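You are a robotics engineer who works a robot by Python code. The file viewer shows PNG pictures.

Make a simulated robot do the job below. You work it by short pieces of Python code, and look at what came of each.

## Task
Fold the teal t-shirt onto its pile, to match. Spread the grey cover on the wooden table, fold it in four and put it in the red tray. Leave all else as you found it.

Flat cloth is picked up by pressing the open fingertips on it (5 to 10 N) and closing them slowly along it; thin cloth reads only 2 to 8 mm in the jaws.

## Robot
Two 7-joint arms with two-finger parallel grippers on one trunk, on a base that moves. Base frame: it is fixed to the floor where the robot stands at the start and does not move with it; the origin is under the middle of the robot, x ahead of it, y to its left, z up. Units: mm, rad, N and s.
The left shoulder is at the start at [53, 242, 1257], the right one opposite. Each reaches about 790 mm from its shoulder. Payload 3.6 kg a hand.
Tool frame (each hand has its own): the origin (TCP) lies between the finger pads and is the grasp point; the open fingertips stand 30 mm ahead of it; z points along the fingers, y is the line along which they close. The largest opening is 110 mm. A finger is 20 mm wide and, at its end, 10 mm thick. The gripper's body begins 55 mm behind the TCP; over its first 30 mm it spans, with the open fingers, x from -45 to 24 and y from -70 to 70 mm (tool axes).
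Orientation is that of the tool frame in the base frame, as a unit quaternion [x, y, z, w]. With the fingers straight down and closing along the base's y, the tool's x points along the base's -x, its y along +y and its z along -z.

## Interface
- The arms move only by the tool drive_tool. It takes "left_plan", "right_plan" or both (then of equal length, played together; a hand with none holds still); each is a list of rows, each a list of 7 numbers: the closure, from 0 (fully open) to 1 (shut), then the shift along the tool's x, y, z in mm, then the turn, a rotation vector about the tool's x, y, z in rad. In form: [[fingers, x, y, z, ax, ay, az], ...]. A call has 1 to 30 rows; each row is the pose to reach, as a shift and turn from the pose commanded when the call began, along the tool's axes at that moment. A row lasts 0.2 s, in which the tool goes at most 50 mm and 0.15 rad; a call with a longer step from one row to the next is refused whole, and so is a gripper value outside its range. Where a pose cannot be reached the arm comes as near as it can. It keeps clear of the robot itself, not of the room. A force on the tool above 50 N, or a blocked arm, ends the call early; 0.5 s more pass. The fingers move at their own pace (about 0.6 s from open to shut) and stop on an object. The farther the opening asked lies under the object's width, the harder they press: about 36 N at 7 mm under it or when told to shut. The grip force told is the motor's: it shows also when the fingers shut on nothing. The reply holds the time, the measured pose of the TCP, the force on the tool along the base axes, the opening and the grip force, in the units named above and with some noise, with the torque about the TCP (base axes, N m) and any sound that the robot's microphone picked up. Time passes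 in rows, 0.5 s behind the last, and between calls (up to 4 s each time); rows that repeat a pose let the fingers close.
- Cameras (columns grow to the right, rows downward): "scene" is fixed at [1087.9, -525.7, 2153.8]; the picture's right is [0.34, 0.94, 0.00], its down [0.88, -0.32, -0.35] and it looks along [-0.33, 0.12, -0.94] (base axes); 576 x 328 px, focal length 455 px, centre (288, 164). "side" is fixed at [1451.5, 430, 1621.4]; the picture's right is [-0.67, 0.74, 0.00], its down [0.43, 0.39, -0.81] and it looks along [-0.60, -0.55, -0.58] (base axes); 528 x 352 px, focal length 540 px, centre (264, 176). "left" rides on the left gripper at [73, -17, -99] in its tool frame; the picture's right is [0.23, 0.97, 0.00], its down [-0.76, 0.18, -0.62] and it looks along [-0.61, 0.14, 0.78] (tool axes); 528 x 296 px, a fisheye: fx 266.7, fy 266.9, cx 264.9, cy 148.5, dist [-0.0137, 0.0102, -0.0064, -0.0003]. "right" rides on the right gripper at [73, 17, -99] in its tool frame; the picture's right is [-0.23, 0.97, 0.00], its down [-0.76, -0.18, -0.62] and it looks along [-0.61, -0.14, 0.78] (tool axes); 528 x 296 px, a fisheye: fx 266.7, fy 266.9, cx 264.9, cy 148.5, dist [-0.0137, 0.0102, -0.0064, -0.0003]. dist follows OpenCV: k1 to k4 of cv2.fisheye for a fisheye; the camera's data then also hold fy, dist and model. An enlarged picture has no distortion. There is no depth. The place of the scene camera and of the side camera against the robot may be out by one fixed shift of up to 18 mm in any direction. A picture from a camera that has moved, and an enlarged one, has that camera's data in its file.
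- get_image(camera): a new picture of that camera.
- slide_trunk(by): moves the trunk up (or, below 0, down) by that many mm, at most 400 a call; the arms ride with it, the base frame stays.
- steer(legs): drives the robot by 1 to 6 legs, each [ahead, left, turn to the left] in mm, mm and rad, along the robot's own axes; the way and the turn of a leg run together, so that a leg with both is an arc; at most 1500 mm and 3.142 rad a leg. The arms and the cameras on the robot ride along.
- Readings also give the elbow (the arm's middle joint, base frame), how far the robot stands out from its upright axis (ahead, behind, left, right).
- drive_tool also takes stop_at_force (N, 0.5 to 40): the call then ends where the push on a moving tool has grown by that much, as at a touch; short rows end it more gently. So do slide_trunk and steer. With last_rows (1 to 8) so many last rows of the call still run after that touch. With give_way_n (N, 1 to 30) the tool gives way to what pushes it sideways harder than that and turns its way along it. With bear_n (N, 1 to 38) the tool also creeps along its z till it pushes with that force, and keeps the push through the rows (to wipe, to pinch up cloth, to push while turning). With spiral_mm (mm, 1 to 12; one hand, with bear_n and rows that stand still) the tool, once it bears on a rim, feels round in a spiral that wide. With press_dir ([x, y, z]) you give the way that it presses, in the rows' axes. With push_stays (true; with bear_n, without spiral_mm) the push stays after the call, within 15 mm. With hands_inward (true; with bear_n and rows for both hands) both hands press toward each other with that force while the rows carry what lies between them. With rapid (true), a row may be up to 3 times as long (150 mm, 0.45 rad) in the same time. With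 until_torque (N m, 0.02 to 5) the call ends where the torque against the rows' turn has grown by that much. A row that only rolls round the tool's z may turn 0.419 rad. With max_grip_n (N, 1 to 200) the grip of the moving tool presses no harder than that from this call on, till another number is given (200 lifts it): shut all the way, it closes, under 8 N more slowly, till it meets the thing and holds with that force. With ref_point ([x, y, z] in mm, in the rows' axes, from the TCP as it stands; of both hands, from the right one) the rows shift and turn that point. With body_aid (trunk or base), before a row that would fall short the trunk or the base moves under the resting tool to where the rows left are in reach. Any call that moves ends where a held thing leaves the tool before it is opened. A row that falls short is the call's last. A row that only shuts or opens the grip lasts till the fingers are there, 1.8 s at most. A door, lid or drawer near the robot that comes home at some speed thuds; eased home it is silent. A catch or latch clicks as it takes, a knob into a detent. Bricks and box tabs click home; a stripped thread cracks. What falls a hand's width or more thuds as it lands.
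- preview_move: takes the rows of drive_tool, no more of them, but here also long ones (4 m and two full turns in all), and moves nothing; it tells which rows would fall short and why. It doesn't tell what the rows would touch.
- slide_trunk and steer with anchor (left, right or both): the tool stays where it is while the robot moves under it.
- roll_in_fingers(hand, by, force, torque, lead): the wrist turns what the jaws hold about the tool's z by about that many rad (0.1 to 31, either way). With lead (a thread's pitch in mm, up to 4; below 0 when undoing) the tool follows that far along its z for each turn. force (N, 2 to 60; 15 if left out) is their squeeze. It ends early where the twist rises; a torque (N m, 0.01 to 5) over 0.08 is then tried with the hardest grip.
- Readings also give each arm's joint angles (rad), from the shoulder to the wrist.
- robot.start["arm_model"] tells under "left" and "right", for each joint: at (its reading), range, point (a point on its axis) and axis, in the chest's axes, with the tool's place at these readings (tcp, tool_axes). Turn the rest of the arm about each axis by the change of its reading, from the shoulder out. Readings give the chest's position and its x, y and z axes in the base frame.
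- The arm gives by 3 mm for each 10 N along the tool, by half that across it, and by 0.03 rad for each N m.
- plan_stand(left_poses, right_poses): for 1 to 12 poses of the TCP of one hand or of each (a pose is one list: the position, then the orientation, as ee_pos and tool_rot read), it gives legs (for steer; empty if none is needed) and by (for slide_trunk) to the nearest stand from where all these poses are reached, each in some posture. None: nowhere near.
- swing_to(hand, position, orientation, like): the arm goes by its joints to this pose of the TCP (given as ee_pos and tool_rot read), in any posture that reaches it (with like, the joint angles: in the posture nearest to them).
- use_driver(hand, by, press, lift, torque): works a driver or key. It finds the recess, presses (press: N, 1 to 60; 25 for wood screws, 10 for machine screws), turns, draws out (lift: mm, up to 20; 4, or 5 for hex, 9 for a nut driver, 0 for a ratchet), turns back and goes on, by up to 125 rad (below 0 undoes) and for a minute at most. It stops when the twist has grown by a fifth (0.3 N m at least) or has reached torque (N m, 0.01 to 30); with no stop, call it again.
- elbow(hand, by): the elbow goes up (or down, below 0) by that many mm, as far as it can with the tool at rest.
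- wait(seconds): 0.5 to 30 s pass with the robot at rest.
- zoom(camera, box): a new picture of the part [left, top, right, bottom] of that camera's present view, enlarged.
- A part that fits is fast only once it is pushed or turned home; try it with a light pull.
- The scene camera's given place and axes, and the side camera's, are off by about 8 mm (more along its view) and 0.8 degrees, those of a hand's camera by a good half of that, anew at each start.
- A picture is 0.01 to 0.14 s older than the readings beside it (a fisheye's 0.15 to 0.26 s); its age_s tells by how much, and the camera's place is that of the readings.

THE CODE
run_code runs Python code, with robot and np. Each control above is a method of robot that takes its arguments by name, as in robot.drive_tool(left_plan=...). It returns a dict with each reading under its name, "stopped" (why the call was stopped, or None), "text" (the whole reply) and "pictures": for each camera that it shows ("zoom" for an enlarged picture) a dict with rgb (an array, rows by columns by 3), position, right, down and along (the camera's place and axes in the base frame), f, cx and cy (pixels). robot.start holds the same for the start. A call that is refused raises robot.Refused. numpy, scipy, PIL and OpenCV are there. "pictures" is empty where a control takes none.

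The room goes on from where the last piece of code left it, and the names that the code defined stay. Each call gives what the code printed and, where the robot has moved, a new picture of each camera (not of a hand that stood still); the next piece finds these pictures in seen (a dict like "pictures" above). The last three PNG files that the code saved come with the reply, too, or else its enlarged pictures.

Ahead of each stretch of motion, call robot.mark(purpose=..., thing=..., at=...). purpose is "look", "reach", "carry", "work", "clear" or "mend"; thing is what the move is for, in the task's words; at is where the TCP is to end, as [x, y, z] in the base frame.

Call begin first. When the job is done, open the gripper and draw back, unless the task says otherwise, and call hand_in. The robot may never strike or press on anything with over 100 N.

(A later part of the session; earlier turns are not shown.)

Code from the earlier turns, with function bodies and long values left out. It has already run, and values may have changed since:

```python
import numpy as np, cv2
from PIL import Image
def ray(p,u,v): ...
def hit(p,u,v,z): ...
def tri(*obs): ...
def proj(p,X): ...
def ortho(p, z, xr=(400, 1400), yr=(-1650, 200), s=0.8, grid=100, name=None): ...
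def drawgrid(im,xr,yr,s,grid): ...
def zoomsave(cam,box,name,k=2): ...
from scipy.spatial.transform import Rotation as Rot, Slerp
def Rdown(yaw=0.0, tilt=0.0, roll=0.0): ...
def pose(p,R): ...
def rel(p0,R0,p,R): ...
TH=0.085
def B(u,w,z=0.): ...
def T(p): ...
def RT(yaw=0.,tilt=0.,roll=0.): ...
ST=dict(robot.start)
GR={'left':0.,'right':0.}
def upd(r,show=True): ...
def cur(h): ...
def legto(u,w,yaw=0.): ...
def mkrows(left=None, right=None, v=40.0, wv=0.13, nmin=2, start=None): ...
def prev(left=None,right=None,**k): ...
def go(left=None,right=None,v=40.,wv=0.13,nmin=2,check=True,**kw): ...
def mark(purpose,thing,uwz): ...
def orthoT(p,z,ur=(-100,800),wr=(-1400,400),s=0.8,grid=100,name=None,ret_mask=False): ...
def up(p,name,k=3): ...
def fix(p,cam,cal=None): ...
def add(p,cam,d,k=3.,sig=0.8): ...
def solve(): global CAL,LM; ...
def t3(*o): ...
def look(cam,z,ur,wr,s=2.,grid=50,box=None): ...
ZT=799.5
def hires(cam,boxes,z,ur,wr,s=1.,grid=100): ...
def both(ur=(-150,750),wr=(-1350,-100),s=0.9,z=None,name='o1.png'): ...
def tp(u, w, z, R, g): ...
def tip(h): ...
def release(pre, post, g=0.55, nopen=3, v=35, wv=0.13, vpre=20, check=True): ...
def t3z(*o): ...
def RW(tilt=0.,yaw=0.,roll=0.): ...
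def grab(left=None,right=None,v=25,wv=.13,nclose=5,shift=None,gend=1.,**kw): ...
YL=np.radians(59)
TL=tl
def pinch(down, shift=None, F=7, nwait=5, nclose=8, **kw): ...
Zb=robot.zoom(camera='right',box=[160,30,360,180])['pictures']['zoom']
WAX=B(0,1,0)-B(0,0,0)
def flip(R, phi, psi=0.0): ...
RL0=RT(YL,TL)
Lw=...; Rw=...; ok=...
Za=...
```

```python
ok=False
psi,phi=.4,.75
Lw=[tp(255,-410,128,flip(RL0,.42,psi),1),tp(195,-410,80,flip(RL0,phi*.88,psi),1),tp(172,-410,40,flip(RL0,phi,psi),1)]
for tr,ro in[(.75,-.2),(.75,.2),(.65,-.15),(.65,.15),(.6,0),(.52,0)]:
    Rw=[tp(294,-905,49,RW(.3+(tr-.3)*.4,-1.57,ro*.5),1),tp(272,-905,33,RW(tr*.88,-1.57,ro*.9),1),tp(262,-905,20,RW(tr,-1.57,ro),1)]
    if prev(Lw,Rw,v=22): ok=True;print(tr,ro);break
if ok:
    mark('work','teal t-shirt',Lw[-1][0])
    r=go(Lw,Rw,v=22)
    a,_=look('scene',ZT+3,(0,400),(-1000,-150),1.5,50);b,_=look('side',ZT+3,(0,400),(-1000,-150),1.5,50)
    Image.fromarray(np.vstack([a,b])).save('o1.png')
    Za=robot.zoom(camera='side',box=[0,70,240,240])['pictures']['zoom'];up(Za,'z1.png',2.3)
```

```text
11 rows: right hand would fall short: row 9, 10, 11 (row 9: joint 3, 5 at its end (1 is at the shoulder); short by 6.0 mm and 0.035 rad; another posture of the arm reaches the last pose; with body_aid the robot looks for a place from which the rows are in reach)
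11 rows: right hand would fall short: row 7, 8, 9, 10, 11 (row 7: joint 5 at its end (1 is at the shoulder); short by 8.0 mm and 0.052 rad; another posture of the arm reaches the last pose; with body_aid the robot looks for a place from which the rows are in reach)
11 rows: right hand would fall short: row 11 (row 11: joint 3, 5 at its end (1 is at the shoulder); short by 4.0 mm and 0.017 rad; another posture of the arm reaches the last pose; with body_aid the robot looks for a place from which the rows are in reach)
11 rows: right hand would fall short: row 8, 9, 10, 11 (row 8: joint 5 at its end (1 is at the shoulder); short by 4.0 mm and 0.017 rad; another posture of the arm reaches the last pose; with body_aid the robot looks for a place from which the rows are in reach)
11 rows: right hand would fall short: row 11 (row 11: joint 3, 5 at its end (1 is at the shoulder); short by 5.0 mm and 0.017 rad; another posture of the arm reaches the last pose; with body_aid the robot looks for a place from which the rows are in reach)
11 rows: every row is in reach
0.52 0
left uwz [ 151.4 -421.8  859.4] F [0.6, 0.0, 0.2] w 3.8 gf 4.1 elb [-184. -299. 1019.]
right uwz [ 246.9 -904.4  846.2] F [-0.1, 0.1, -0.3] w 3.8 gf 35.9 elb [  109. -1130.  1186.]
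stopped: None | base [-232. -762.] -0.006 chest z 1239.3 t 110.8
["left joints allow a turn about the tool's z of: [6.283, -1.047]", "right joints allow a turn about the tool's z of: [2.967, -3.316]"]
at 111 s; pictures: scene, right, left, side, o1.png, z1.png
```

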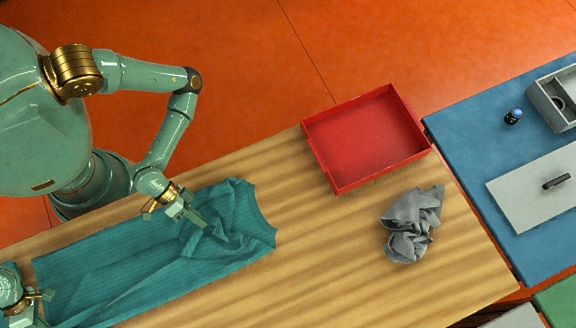

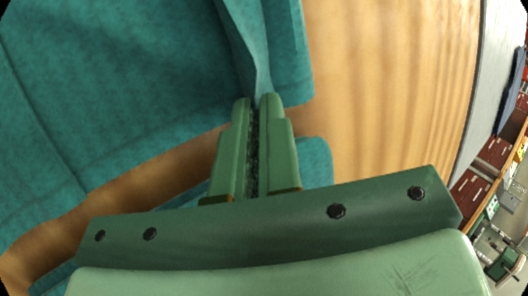

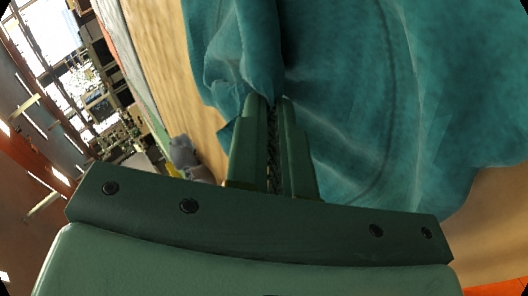

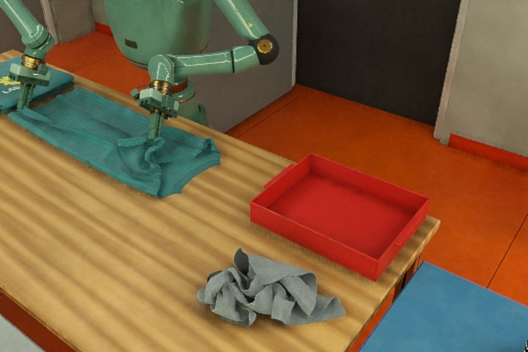

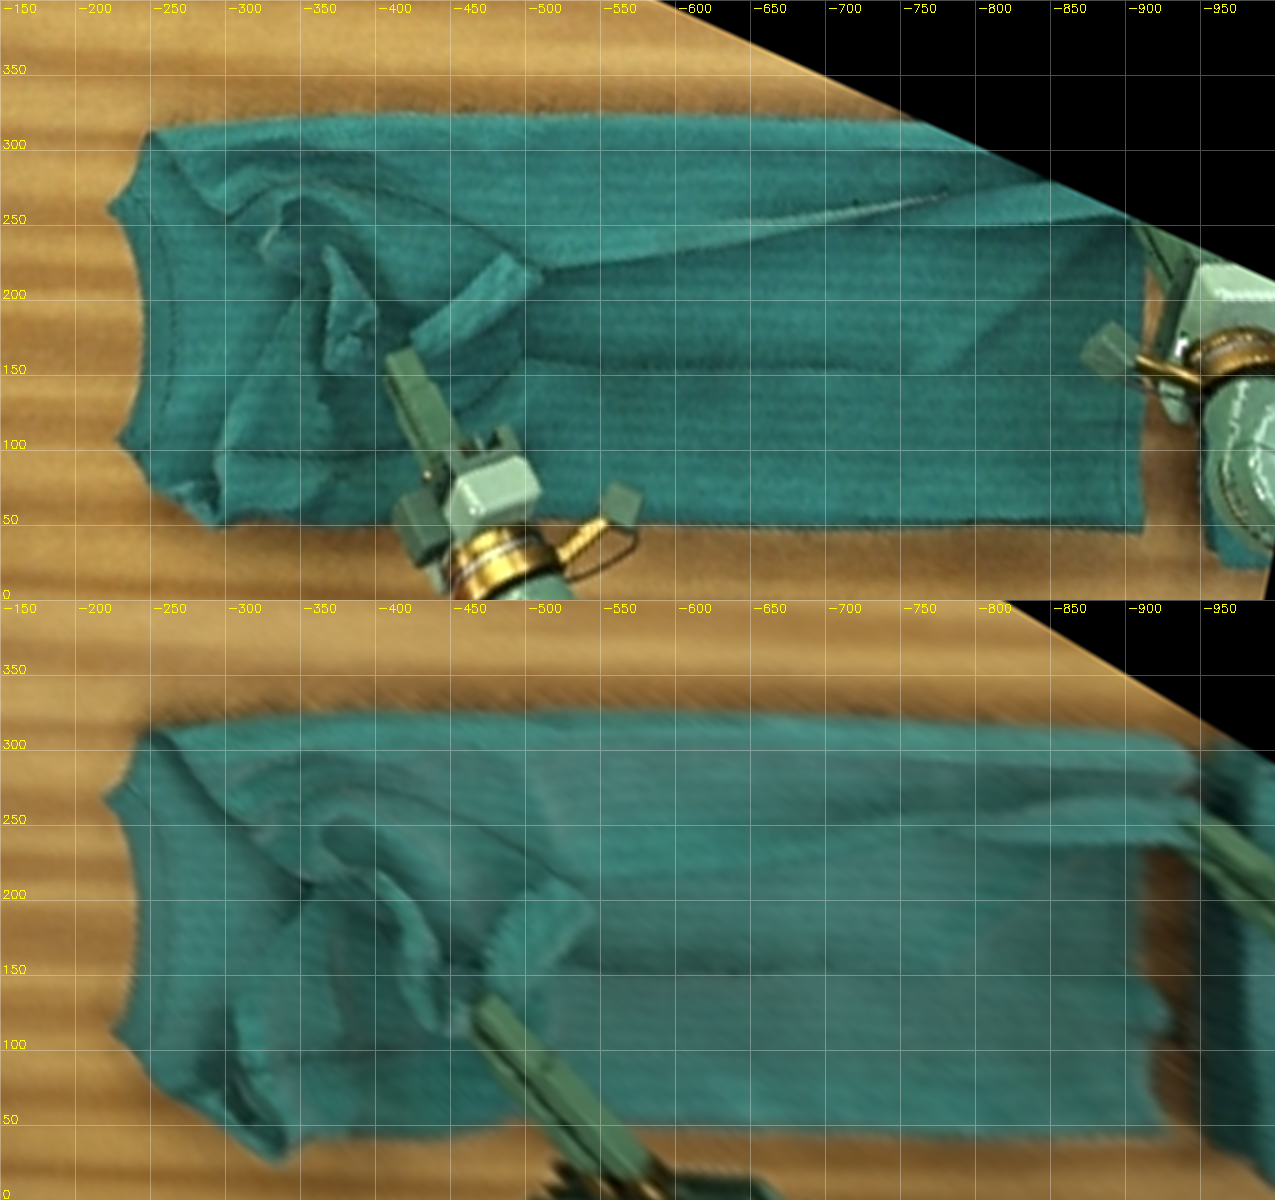

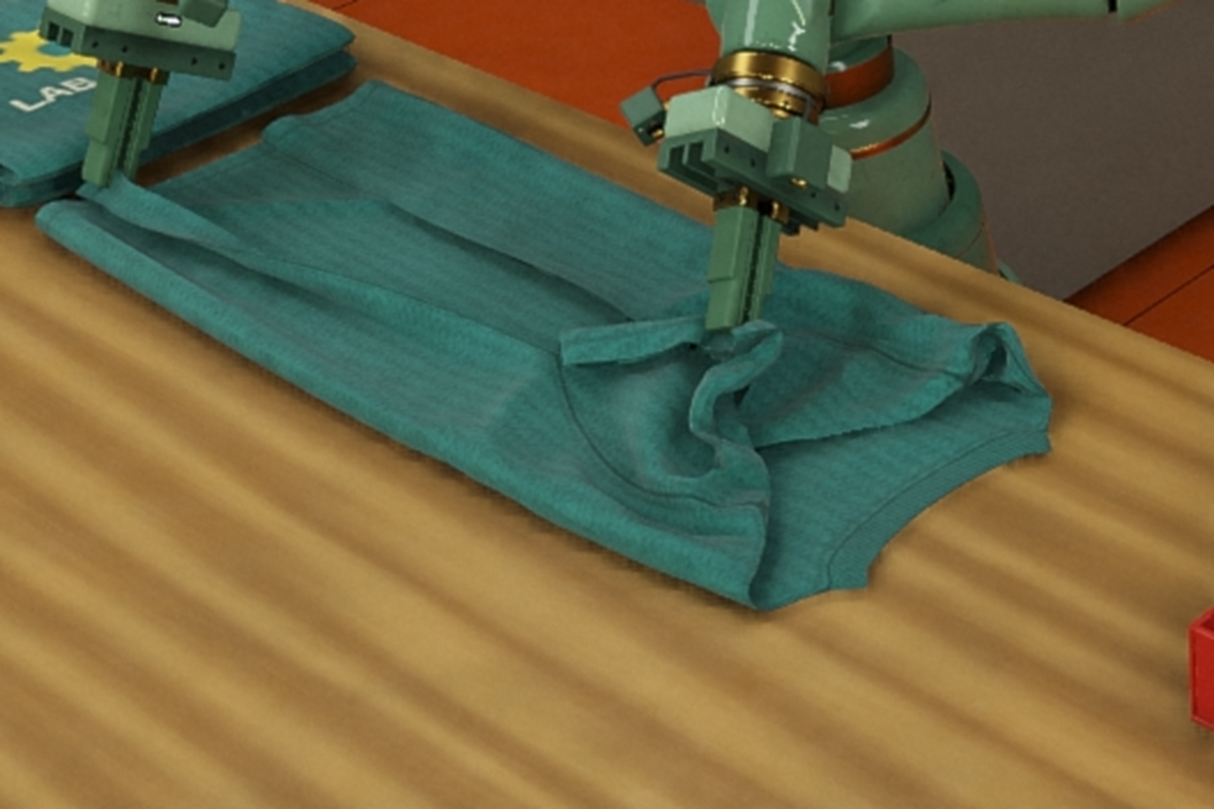

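```python
mark('clear','teal t-shirt',tp(130,-470,140,RW(0,1.0),.6)[0])
RLf=flip(RL0,.75,.4)
r=release({'left':[tp(152,-418,27,RLf,1)],'right':[tp(257,-904,14,RW(.5,-1.57),1)]},
 {'left':[tp(125,-430,58,RLf,.8),tp(110,-460,110,flip(RL0,.4,.2),.7),tp(130,-520,150,RW(.1,.9),.6)],
  'right':[tp(238,-904,48,RW(.45,-1.57),.8),tp(215,-904,100,RW(.25,-1.4),.7),tp(190,-930,150,RW(0,-1.1),.6)]},g=.8,nopen=2,vpre=14)
a,_=look('scene',ZT+3,(0,400),(-1000,-150),1.5,50);b,_=look('side',ZT+3,(0,400),(-1000,-150),1.5,50)
Image.fromarray(np.vstack([a,b])).save('o1.png')
Za=robot.zoom(camera='side',box=[0,70,240,240])['pictures']['zoom'];up(Za,'z1.png',2.3)
```

```text
Traceback (most recent call last):
  File "code52", line 4, in <module>
    r=release({'left':[tp(152,-418,27,RLf,1)],'right':[tp(257,-904,14,RW(.5,-1.57),1)]},
  File "code28", line 22, in release
    GR.update(old);raise RuntimeError(t)
                   ^^^^^^^^^^^^^^^^^^^^^
RuntimeError: left hand would fall short: row 10, 11, 12, 13, 14, 15, 16, 17 (row 10: joint 4 at its end (1 is at the shoulder); short by 9.0 mm and 0.07 rad; another posture of the arm reaches the last pose; with body_aid the robot looks for a place from which the rows are in reach)
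at 111 s; pictures: scene, side
```

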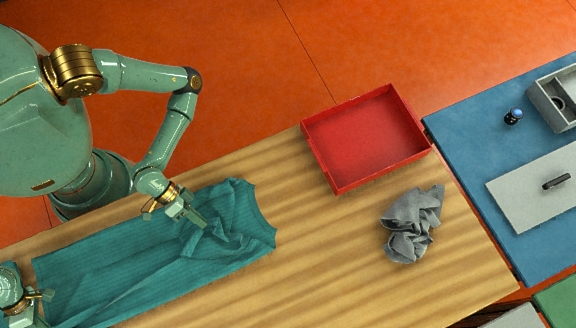

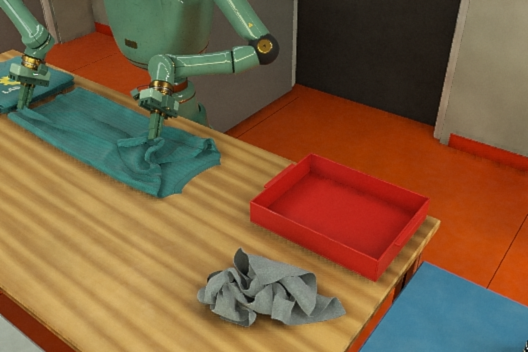

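```python
mark('clear','teal t-shirt',tp(190,-520,150,RW(0,.7),.6)[0])
r=release({'left':[tp(152,-418,27,RLf,1)],'right':[tp(257,-904,14,RW(.5,-1.57),1)]},
 {'left':[tp(130,-428,58,flip(RL0,.6,.35),.8),tp(135,-450,112,flip(RL0,.15,.1),.7),tp(190,-520,150,RW(0,.7),.6)],
  'right':[tp(238,-904,48,RW(.45,-1.57),.8),tp(215,-904,100,RW(.25,-1.4),.7),tp(190,-930,150,RW(0,-1.1),.6)]},g=.8,nopen=2,vpre=14)
a,_=look('scene',ZT+3,(0,400),(-1000,-150),1.5,50);b,_=look('side',ZT+3,(0,400),(-1000,-150),1.5,50)
Image.fromarray(np.vstack([a,b])).save('o1.png')
Za=robot.zoom(camera='side',box=[0,70,240,240])['pictures']['zoom'];up(Za,'z1.png',2.3)
```

```text
Traceback (most recent call last):
  File "code53", line 3, in <module>
    r=release({'left':[tp(152,-418,27,RLf,1)],'right':[tp(257,-904,14,RW(.5,-1.57),1)]},
  File "code28", line 22, in release
    GR.update(old);raise RuntimeError(t)
                   ^^^^^^^^^^^^^^^^^^^^^
RuntimeError: left hand would fall short: row 13, 14, 15, 16, 17 (row 13: the arm would meet the robot's body; short by 15.0 mm and 0.105 rad; another posture of the arm reaches the last pose; with body_aid the robot looks for a place from which the rows are in reach)
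at 111 s; pictures: scene, side
```

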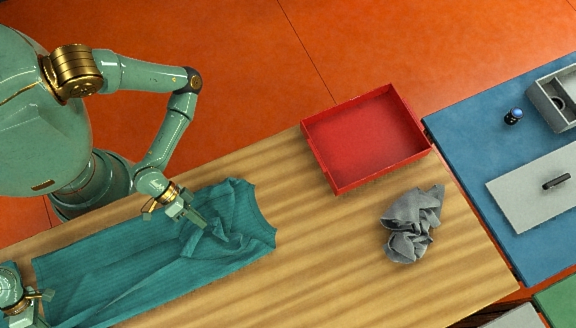

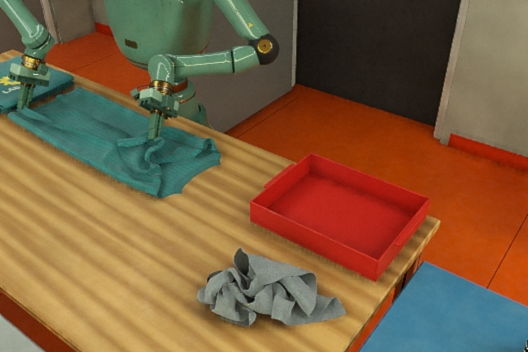

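```python
print(ST['left_joint angles'],ST['right_joint angles'])
Rpost=[tp(238,-904,48,RW(.45,-1.57),.8),tp(215,-904,100,RW(.25,-1.4),.7),tp(190,-930,150,RW(0,-1.1),.6)]
for post in [[tp(130,-426,58,flip(RL0,.65,.35),.8),tp(150,-420,110,flip(RL0,.45,0),.7),tp(215,-430,150,RW(.15,.4),.6)],
             [tp(130,-426,58,flip(RL0,.65,.35),.8),tp(150,-415,110,flip(RL0,.5,.3),.7),tp(220,-410,150,flip(RL0,.3,0),.6)],
             [tp(132,-424,55,flip(RL0,.7,.4),.8),tp(150,-410,95,flip(RL0,.6,.3),.7),tp(200,-400,125,flip(RL0,.55,.2),.6)]]:
    try:
        mark('clear','teal t-shirt',post[-1][0])
        r=release({'left':[tp(152,-418,27,RLf,1)],'right':[tp(257,-904,14,RW(.5,-1.57),1)]},{'left':post,'right':Rpost},g=.8,nopen=2,vpre=14);break
    except RuntimeError as e: print(e)
a,_=look('scene',ZT+3,(0,400),(-1000,-150),1.5,50);b,_=look('side',ZT+3,(0,400),(-1000,-150),1.5,50)
Image.fromarray(np.vstack([a,b])).save('o1.png')
Za=robot.zoom(camera='side',box=[0,70,240,240])['pictures']['zoom'];up(Za,'z1.png',2.3)
```

```text
[-0.066, 0.852, -0.552, 2.201, 0.185, -1.627, 3.005] [1.557, 0.476, -2.204, 1.84, -2.859, 1.194, -0.044]
left uwz [ 210.1 -429.4  979.3] F [-0.1, -0.2, 0.1] w 43.9 gf 0.0 elb [ -52. -296. 1058.]
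right uwz [ 189.7 -930.6  979.2] F [-0.1, 0.2, 0.1] w 44.1 gf 0.0 elb [   86. -1169.  1301.]
stopped: None | base [-232. -762.] -0.006 chest z 1238.9 t 115.7
["left joints allow a turn about the tool's z of: [5.061, -1.222]", "right joints allow a turn about the tool's z of: [4.712, -1.92]"]
at 116 s; pictures: scene, right, left, side, o1.png, z1.png
```

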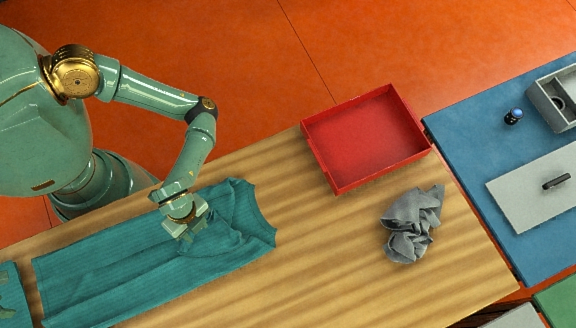

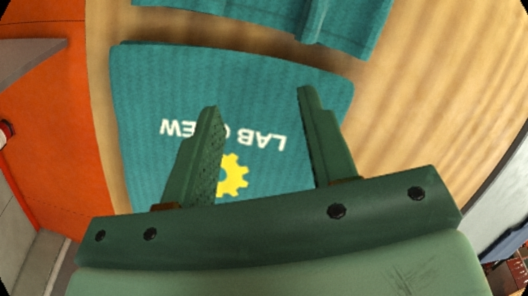

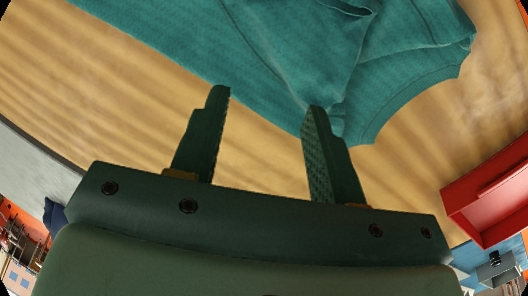

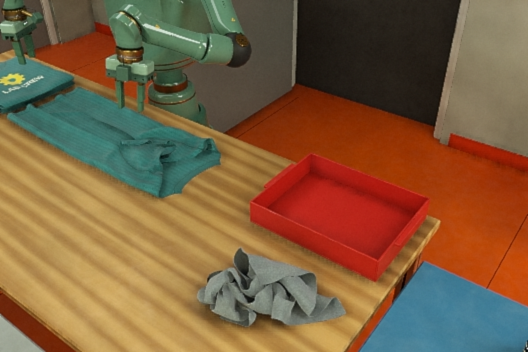

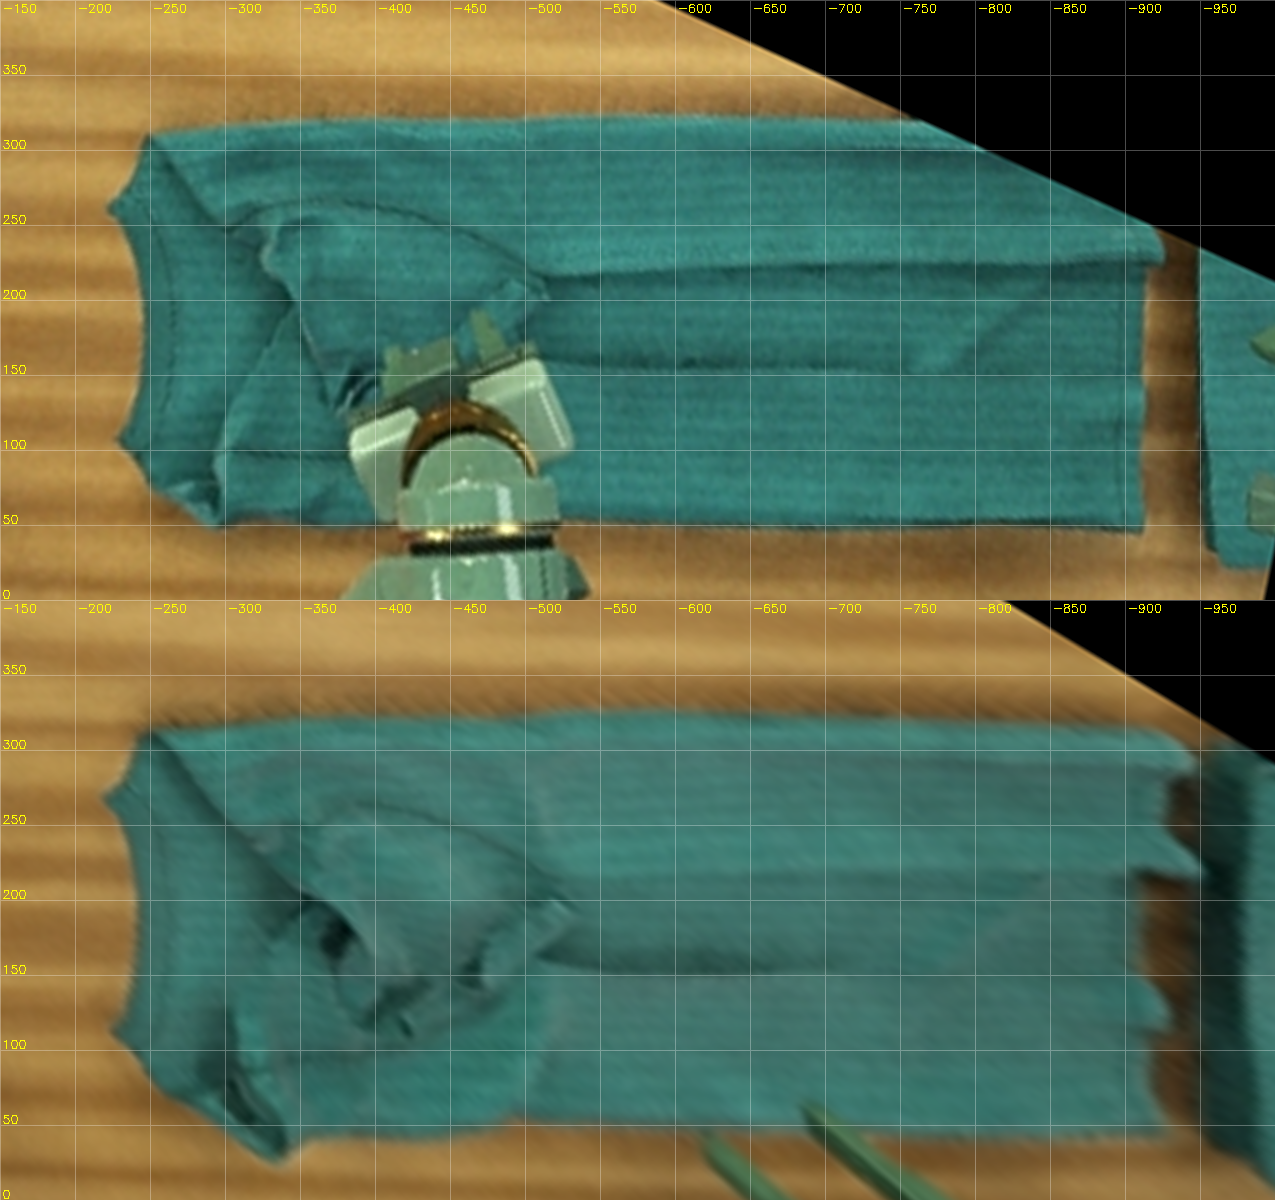

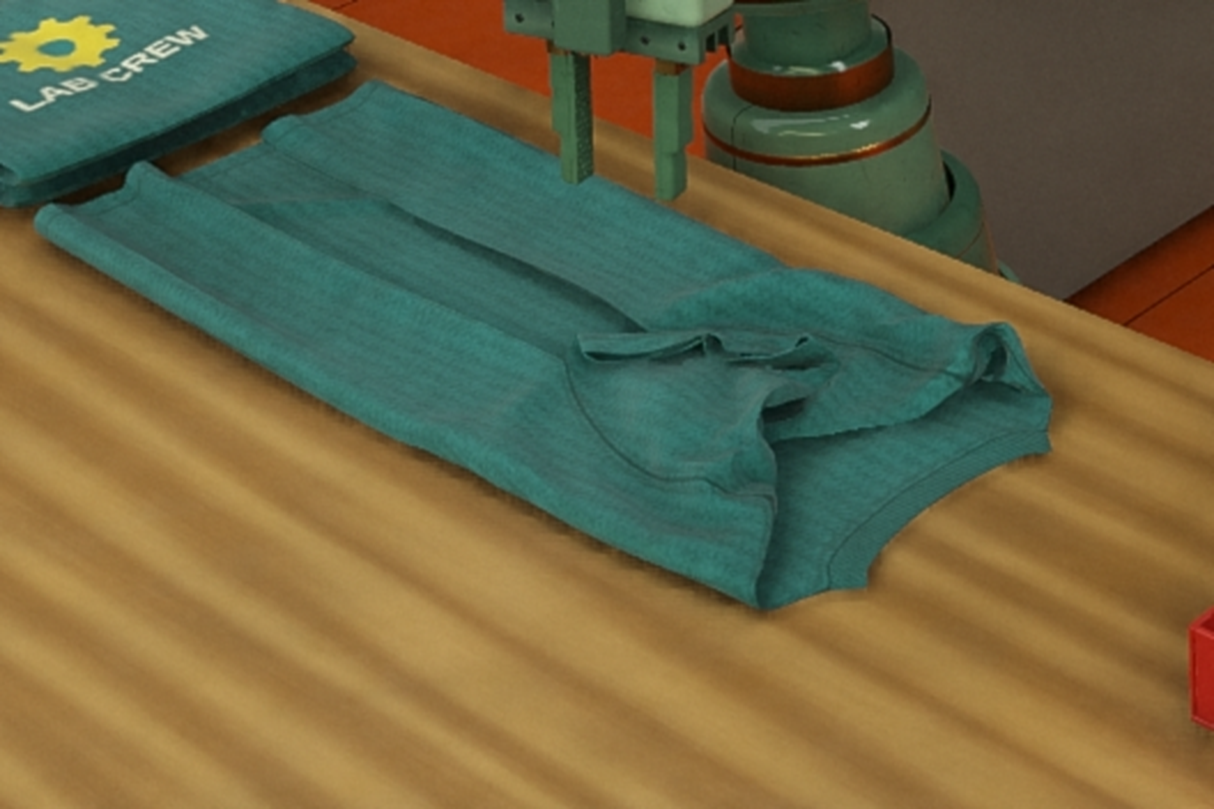

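```python
def chestT(u0,w0,yaw,down):
    pit=0.091+0.000935*down;R=Rot.from_euler('z',TH+yaw)
    return B(u0,w0,1258.4-down)+R.apply([360*np.sin(pit)+1,0,0]),R*Rot.from_euler('y',pit)
def chestnow(): return np.array(ST['chest position'],float),Rot.from_matrix(np.array(ST['chest axes']).T)
def prev_at(stand,left=None,right=None,pr=True):
    c1,R1=chestT(*stand);c0,R0=chestnow();M=R0*R1.inv();out={}
    for h,w in(('left',left),('right',right)):
        if not w: continue
        p0,Rc=cur(h);out[h+'_plan']=[[g]+rel(p0,Rc,c0+M.apply(B(*p)-c1),M*R) for p,R,g in w]
    t=robot.preview_move(**out)['text']
    if pr: print(stand,t[:330].replace('(1 is at the shoulder)','').replace('with body_aid the robot looks for a place from which the rows are in reach',''))
    return t.startswith('every row')
def path5(u,yaw): return [tp(u,-890,100,RW(0,yaw),.6),tp(u,-888,0,RW(0,yaw),.6),tp(u,-930,110,RW(0,yaw),1),tp(u,-1080,200,RW(0,yaw),1),tp(u,-1212,32,RW(0,yaw),1),tp(u,-1230,120,RW(0,yaw),1)]
for st in [(-280,-920,-.7,100),(-280,-920,-.7,20),(-290,-960,-.5,100),(-280,-880,-.8,100),(-290,-1000,-.35,100)]:
    prev_at(st,path5(293,0),path5(67,0))
```

```text
(-280, -920, -0.7, 100) right hand would fall short: row 1, 2, 3 (row 1: joint 2 at its end ; short by 67.0 mm and 0.262 rad; another posture of the arm reaches the last pose; )
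(-280, -920, -0.7, 20) right hand would fall short: row 1, 2, 3 (row 1: joint 2 at its end ; short by 57.0 mm and 0.227 rad; another posture of the arm reaches the last pose; )
(-290, -960, -0.5, 100) right hand would fall short: row 1, 2, 3 (row 1: joint 2 at its end ; short by 45.0 mm and 0.157 rad; another posture of the arm reaches the last pose; )
(-280, -880, -0.8, 100) right hand would fall short: row 1, 2, 3, 6 (row 1: joint 2 at its end ; short by 63.0 mm and 0.262 rad; another posture of the arm reaches the last pose; )
(-290, -1000, -0.35, 100) right hand would fall short: row 1, 2, 3 (row 1: joint 2 at its end ; short by 35.0 mm and 0.122 rad; another posture of the arm reaches the last pose; )
at 116 s; pictures: scene, side
```

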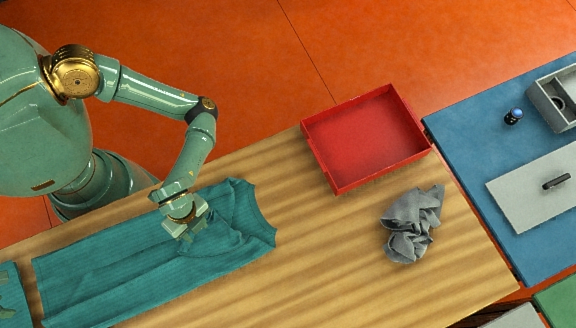

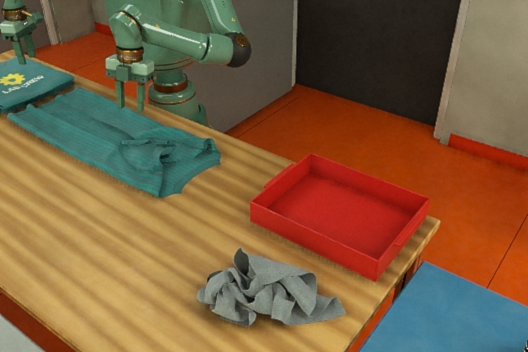

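```python
def pathA(u,yaw): return [tp(u,-890,100,RW(0,yaw),.6),tp(u,-888,0,RW(0,yaw),.6),tp(u,-910,100,RW(0,yaw),1),tp(u,-980,190,RW(0,yaw),1)]
def pathB(u,yaw): return [tp(u,-1130,190,RW(0,yaw),1),tp(u,-1212,32,RW(0,yaw),1),tp(u,-1230,120,RW(0,yaw),1)]
for th,u0,wa,wb in [(-.785,-250,-690,-880),(-.785,-250,-650,-900),(-.65,-260,-700,-940),(-.9,-240,-620,-850)]:
  for dn in (20,):
    prev_at((u0,wa,th,dn),pathA(293,0),pathA(67,0));prev_at((u0,wb,th,dn),pathB(293,0),pathB(67,0))
print(ST['left_joint angles'],ST['right_joint angles'])
```

```text
(-250, -690, -0.785, 20) every row is in reach
(-250, -880, -0.785, 20) every row is in reach
(-250, -650, -0.785, 20) every row is in reach
(-250, -900, -0.785, 20) every row is in reach
(-260, -700, -0.65, 20) every row is in reach
(-260, -940, -0.65, 20) every row is in reach
(-240, -620, -0.9, 20) right hand would fall short: row 4 (row 4: joint 7 at its end ; short by 58.0 mm and 0.0 rad; another posture of the arm reaches the last pose; )
(-240, -850, -0.9, 20) right hand would fall short: row 2, 3 (row 2: joint 7 at its end ; short by 61.0 mm and 0.0 rad; another posture of the arm reaches the last pose; )
[0.569, 0.848, -0.342, 2.004, 1.873, -2.407, 1.897] [1.974, 0.616, -2.169, 1.988, -1.868, 1.281, -1.119]
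at 116 s; pictures: scene, side
```

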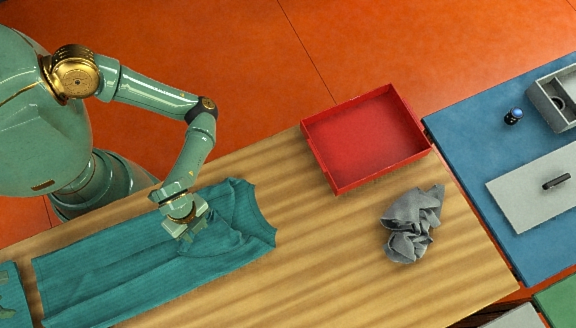

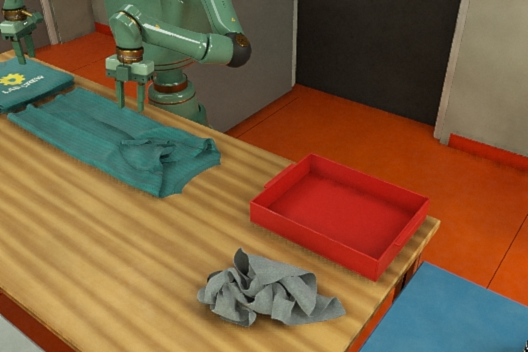

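```python
mark('reach','teal t-shirt',tp(293,-888,30,RW(),.6)[0])
r=upd(robot.steer(legs=[legto(-260,-700,-.68)]))
Lw=[tp(295,-850,95,RW(0,-.05),.6),tp(293,-884,34,RW(0,0),.6)]
Rw=[tp(40,-930,105,RW(0,-.35),.6),tp(67,-884,34,RW(0,0),.6)]
if prev(Lw,Rw): r=go(Lw,Rw,v=38)
a,Zd=look('left',ZT+5,(180,400),(-990,-770),2.5,20);b,Ze=look('right',ZT+5,(-20,200),(-990,-770),2.5,20)
Image.fromarray(np.hstack([a,b])).save('o1.png');print(tip('left'),tip('right'))
```

```text
left uwz [ 294.  -713.3  979.6] F [0.0, -0.1, 0.3] w 43.9 gf 0.1 elb [ 171. -446. 1058.]
right uwz [  -32.9 -1094.1   979.1] F [0.0, 0.1, -0.2] w 44.1 gf 0.1 elb [ -261. -1217.  1301.]
stopped: None | base [-259. -701.] -0.67 chest z 1238.9 t 118.0
15 rows: every row is in reach
left uwz [ 292.7 -883.6  863.6] F [-0.1, 0.1, 0.4] w 43.9 gf 0.0 elb [ 163. -624. 1035.]
right uwz [  66.5 -884.6  863.8] F [-0.2, 0.2, -0.1] w 44.1 gf 0.1 elb [  -85. -1067.  1223.]
stopped: None | base [-259. -701.] -0.67 chest z 1238.6 t 122.2
["left joints allow a turn about the tool's z of: [4.887, -1.745]", "right joints allow a turn about the tool's z of: [5.934, -0.524]"]
[ 292.9 -883.7   34.1] [  66.7 -884.6   34.3]
at 122 s; pictures: scene, right, left, side, o1.png
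```

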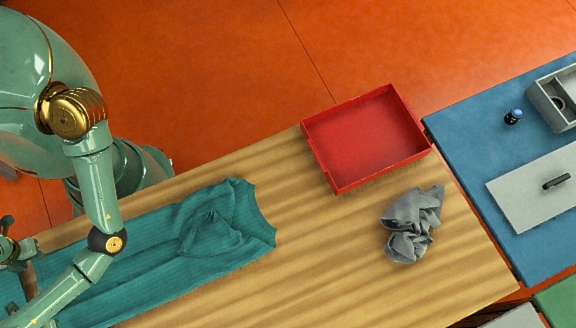

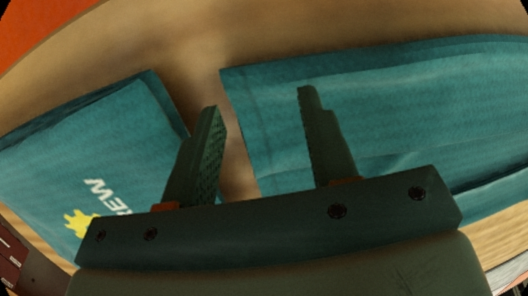

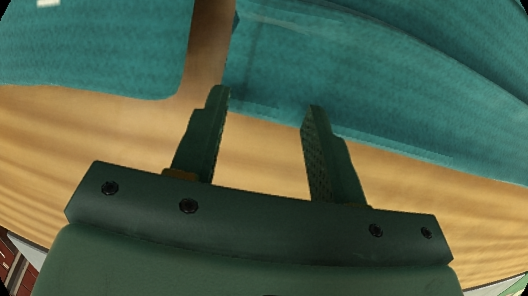

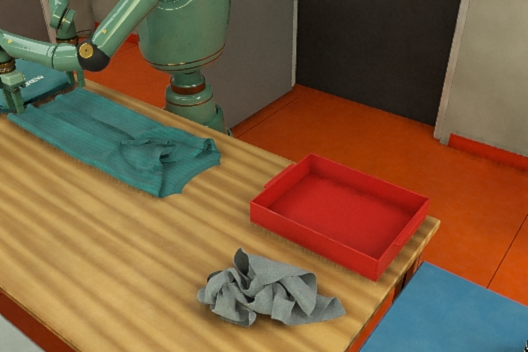

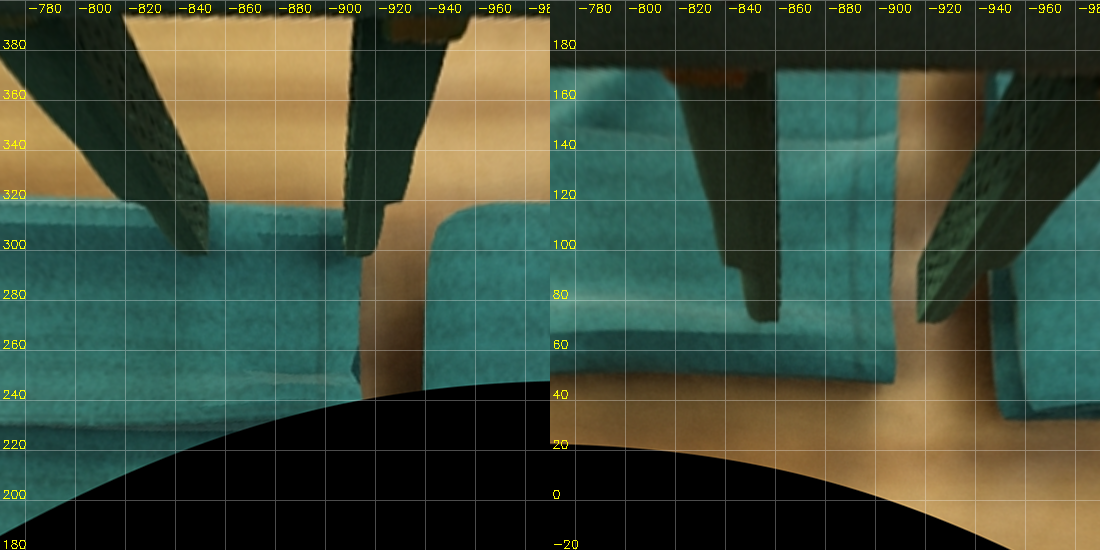

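```python
def pinch2(tgt,shift=None,F=7,napp=3,nwait=3,nclose=8,**kw):
    # tgt: hand -> fingertip (u,w,z) to start the press from; shift: hand -> (du,dw,dz) while closing
    shift=shift or {};plans={}
    for h in tgt:
        g0=GR[h];Ri=cur(h)[1].inv();vec=lambda d:Ri.apply(B(*d)-B(0,0,0))
        s=vec(shift.get(h,[0,0,0]));dd=np.array(tgt[h])-tip(h);rows=[]
        for i in range(napp+nwait):
            a=min(1,(i+1)/napp);b=min(1,a*1.6);rows.append([g0]+list(vec([dd[0]*b,dd[1]*b,dd[2]*a]))+[0,0,0])
        d=vec(dd)
        for i in range(1,nclose+1):
            a=i/nclose;rows.append([g0+(1-g0)*a]+list(d+s*a)+[0,0,0])
        rows+=[rows[-1]];plans[h+'_plan']=rows
    r=robot.drive_tool(**plans,bear_n=F,**kw)
    for h in tgt: GR[h]=1.
    return upd(r)
def jaws(name='z1.png'):
    Za=robot.zoom(camera='left',box=[160,10,400,190])['pictures']['zoom'];Zb=robot.zoom(camera='right',box=[140,10,380,190])['pictures']['zoom']
    Image.fromarray(np.hstack([Za['rgb'],Zb['rgb']])).save(name)
mark('work','teal t-shirt',tp(294,-866,2,RW(),1)[0])
r=pinch2({'left':(294,-883,12),'right':(68,-877,12)},{'left':(0,17,0),'right':(0,17,0)},F=8)
print(tip('left'),tip('right'));jaws()
```

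```text
left uwz [ 293.  -868.6  830.9] F [-0.1, -2.4, 7.9] w 4.8 gf 4.5 elb [ 157. -611. 1024.]
right uwz [  68.7 -860.9  833.1] F [0.2, -2.2, 6.9] w 6.5 gf 7.6 elb [  -77. -1042.  1196.]
stopped: None | base [-259. -701.] -0.67 chest z 1238.9 t 125.4
["left joints allow a turn about the tool's z of: [4.712, -1.222]", "right joints allow a turn about the tool's z of: [5.934, -0.524]"]
[ 293.1 -868.8    1.4] [  68.8 -860.9    3.6]
at 126 s; pictures: scene, right, left, side, z1.png
```

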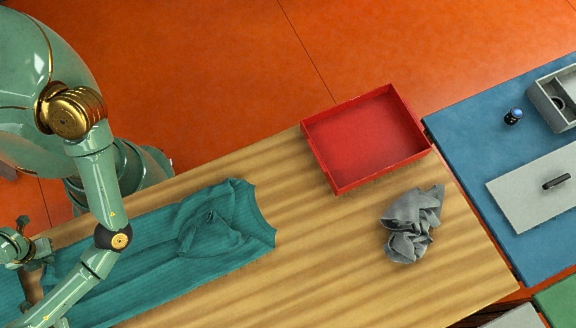

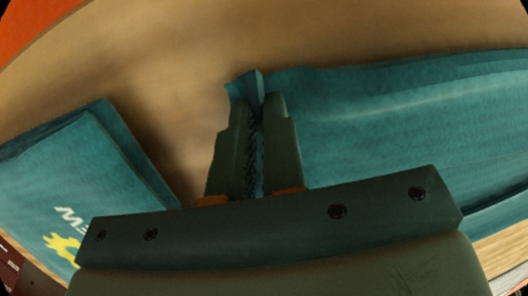

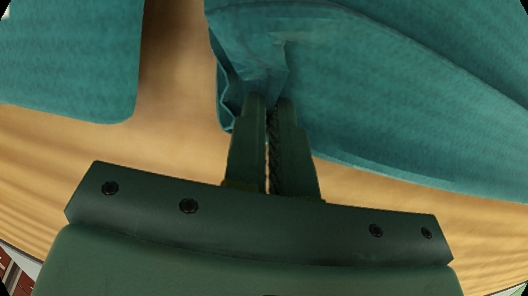

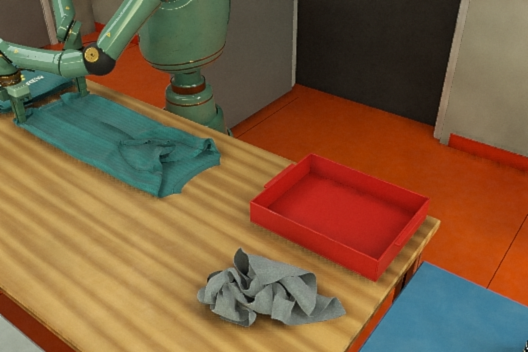

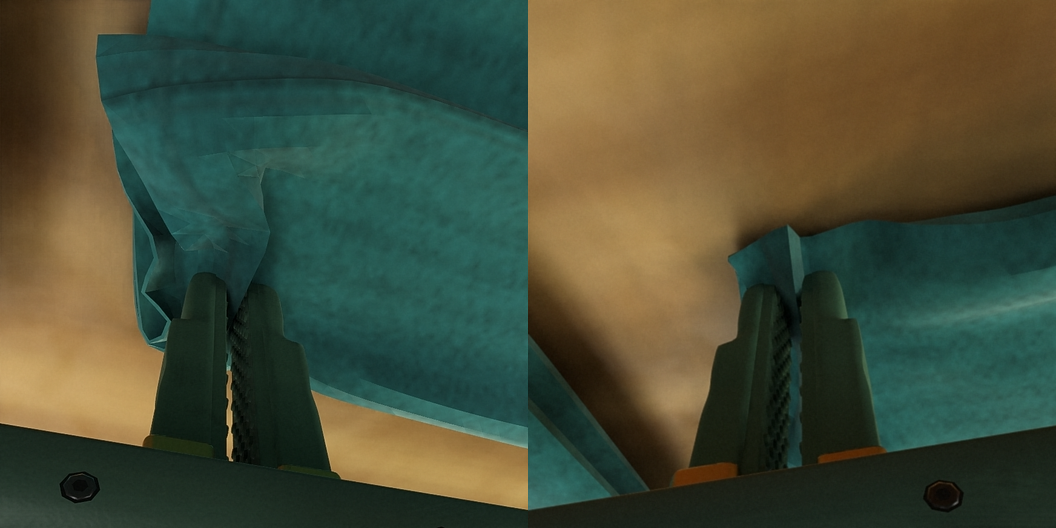

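```python
Lw=[tp(292,-872,50,RW(),1),tp(286,-888,170,RW(),1)];Rw=[tp(67,-866,50,RW(),1),tp(60,-884,170,RW(),1)]
mark('carry','teal t-shirt',tp(292,-1214,36,RW(),1)[0])
r=go(Lw,Rw,v=28)
Za=robot.zoom(camera='side',box=[0,30,240,220])['pictures']['zoom'];up(Za,'z1.png',2.3);jaws('z2.png')
```

```text
left uwz [ 287.  -886.2  996. ] F [-0.3, 0.2, 0.3] w 2.3 gf 35.8 elb [ 210. -620. 1106.]
right uwz [  60.8 -883.3  996.3] F [0.3, 0.2, -0.7] w 5.9 gf 4.6 elb [ -106. -1090.  1304.]
stopped: None | base [-259. -701.] -0.67 chest z 1238.9 t 127.8
["left joints allow a turn about the tool's z of: [5.411, -0.698]", "right joints allow a turn about the tool's z of: [6.109, -0.349]"]
at 128 s; pictures: scene, right, left, side, z1.png, z2.png
```

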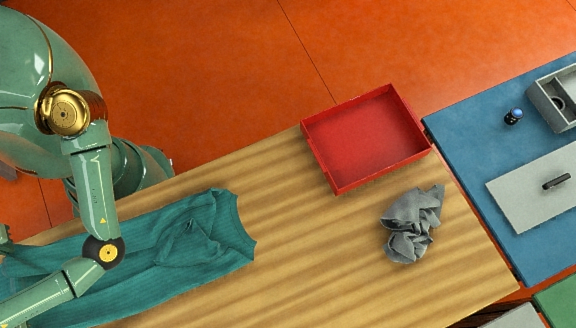

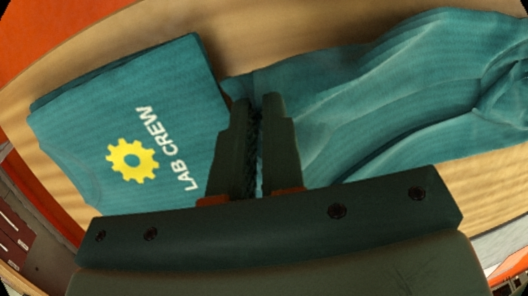

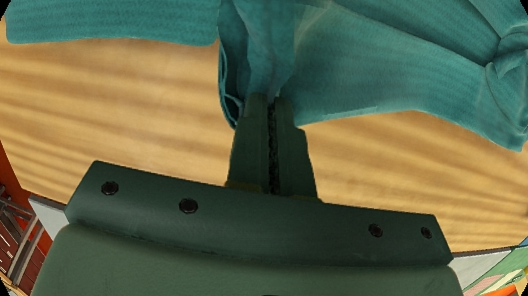

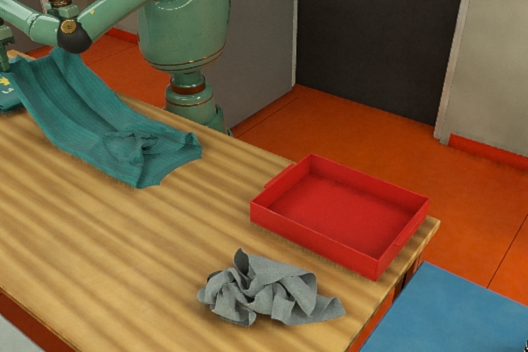

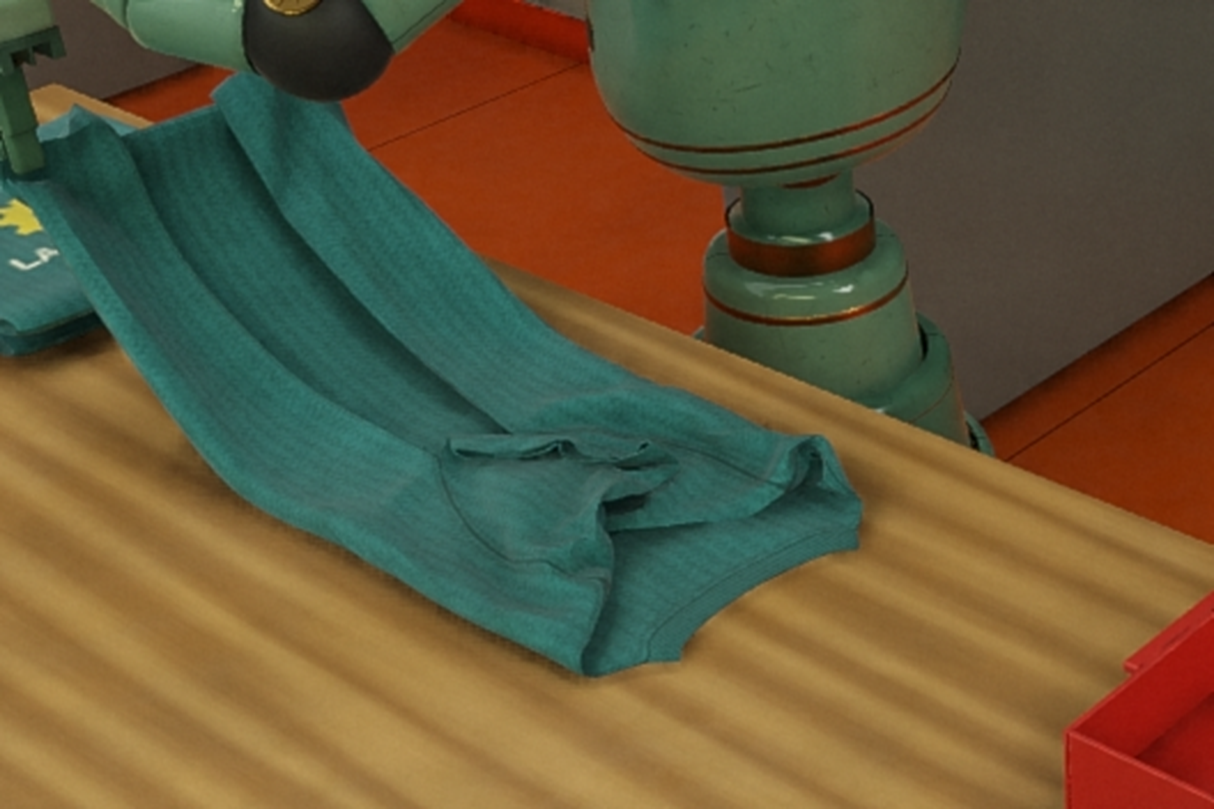

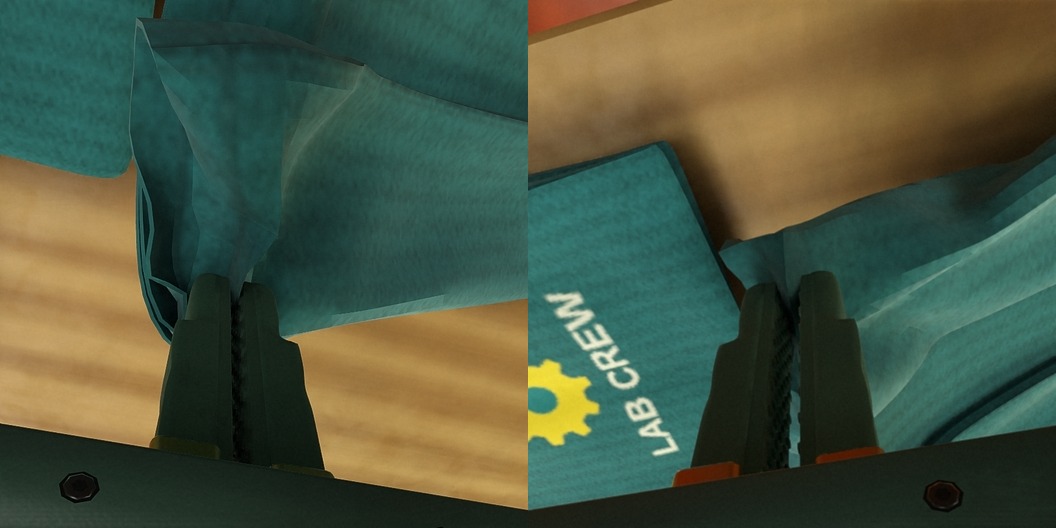

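```python
r=upd(robot.steer(legs=[legto(-258,-936,-.67)]))
print(tip('left'),tip('right'))
Lw=[tp(291,-1180,112,RW(),1),tp(294,-1206,62,RW(),1),tp(295,-1212,44,RW(),1)];Rw=[tp(65,-1178,112,RW(),1),tp(68,-1206,62,RW(),1),tp(68,-1213,44,RW(),1)]
if prev(Lw,Rw,v=22): r=go(Lw,Rw,v=22)
a,_=look('scene',ZT+10,(-50,400),(-1350,-500),1.5,50);b,_=look('side',ZT+20,(-50,400),(-1350,-500),1.5,50)
Image.fromarray(np.vstack([a,b])).save('o1.png')
a,Zd=look('left',ZT+30,(150,400),(-1330,-1050),2.2,20);b,Ze=look('right',ZT+30,(-30,220),(-1330,-1050),2.2,20)
Image.fromarray(np.hstack([a,b])).save('o2.png')
```

```text
left uwz [  286.8 -1123.8   995.3] F [-0.2, 0.1, -0.2] w 2.3 gf 36.4 elb [ 210. -858. 1105.]
right uwz [   60.1 -1120.3   996.2] F [0.1, 0.3, -0.3] w 5.9 gf 4.8 elb [ -106. -1326.  1304.]
stopped: None | base [-260. -941.] -0.673 chest z 1238.9 t 131.2
[  286.7 -1123.6   165.8] [   60.  -1120.2   166.7]
9 rows: every row is in reach
left uwz [  294.2 -1211.5   874. ] F [0.3, 0.6, 0.8] w 2.3 gf 36.0 elb [ 152. -960. 1093.]
right uwz [   67.8 -1212.8   874.5] F [-0.4, 1.0, 1.5] w 6.1 gf 5.4 elb [ -122. -1359.  1227.]
stopped: None | base [-260. -941.] -0.673 chest z 1239.0 t 133.6
["left joints allow a turn about the tool's z of: [4.712, -1.222]", "right joints allow a turn about the tool's z of: [6.109, -0.349]"]
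at 134 s; pictures: scene, right, left, side, o1.png, o2.png
```

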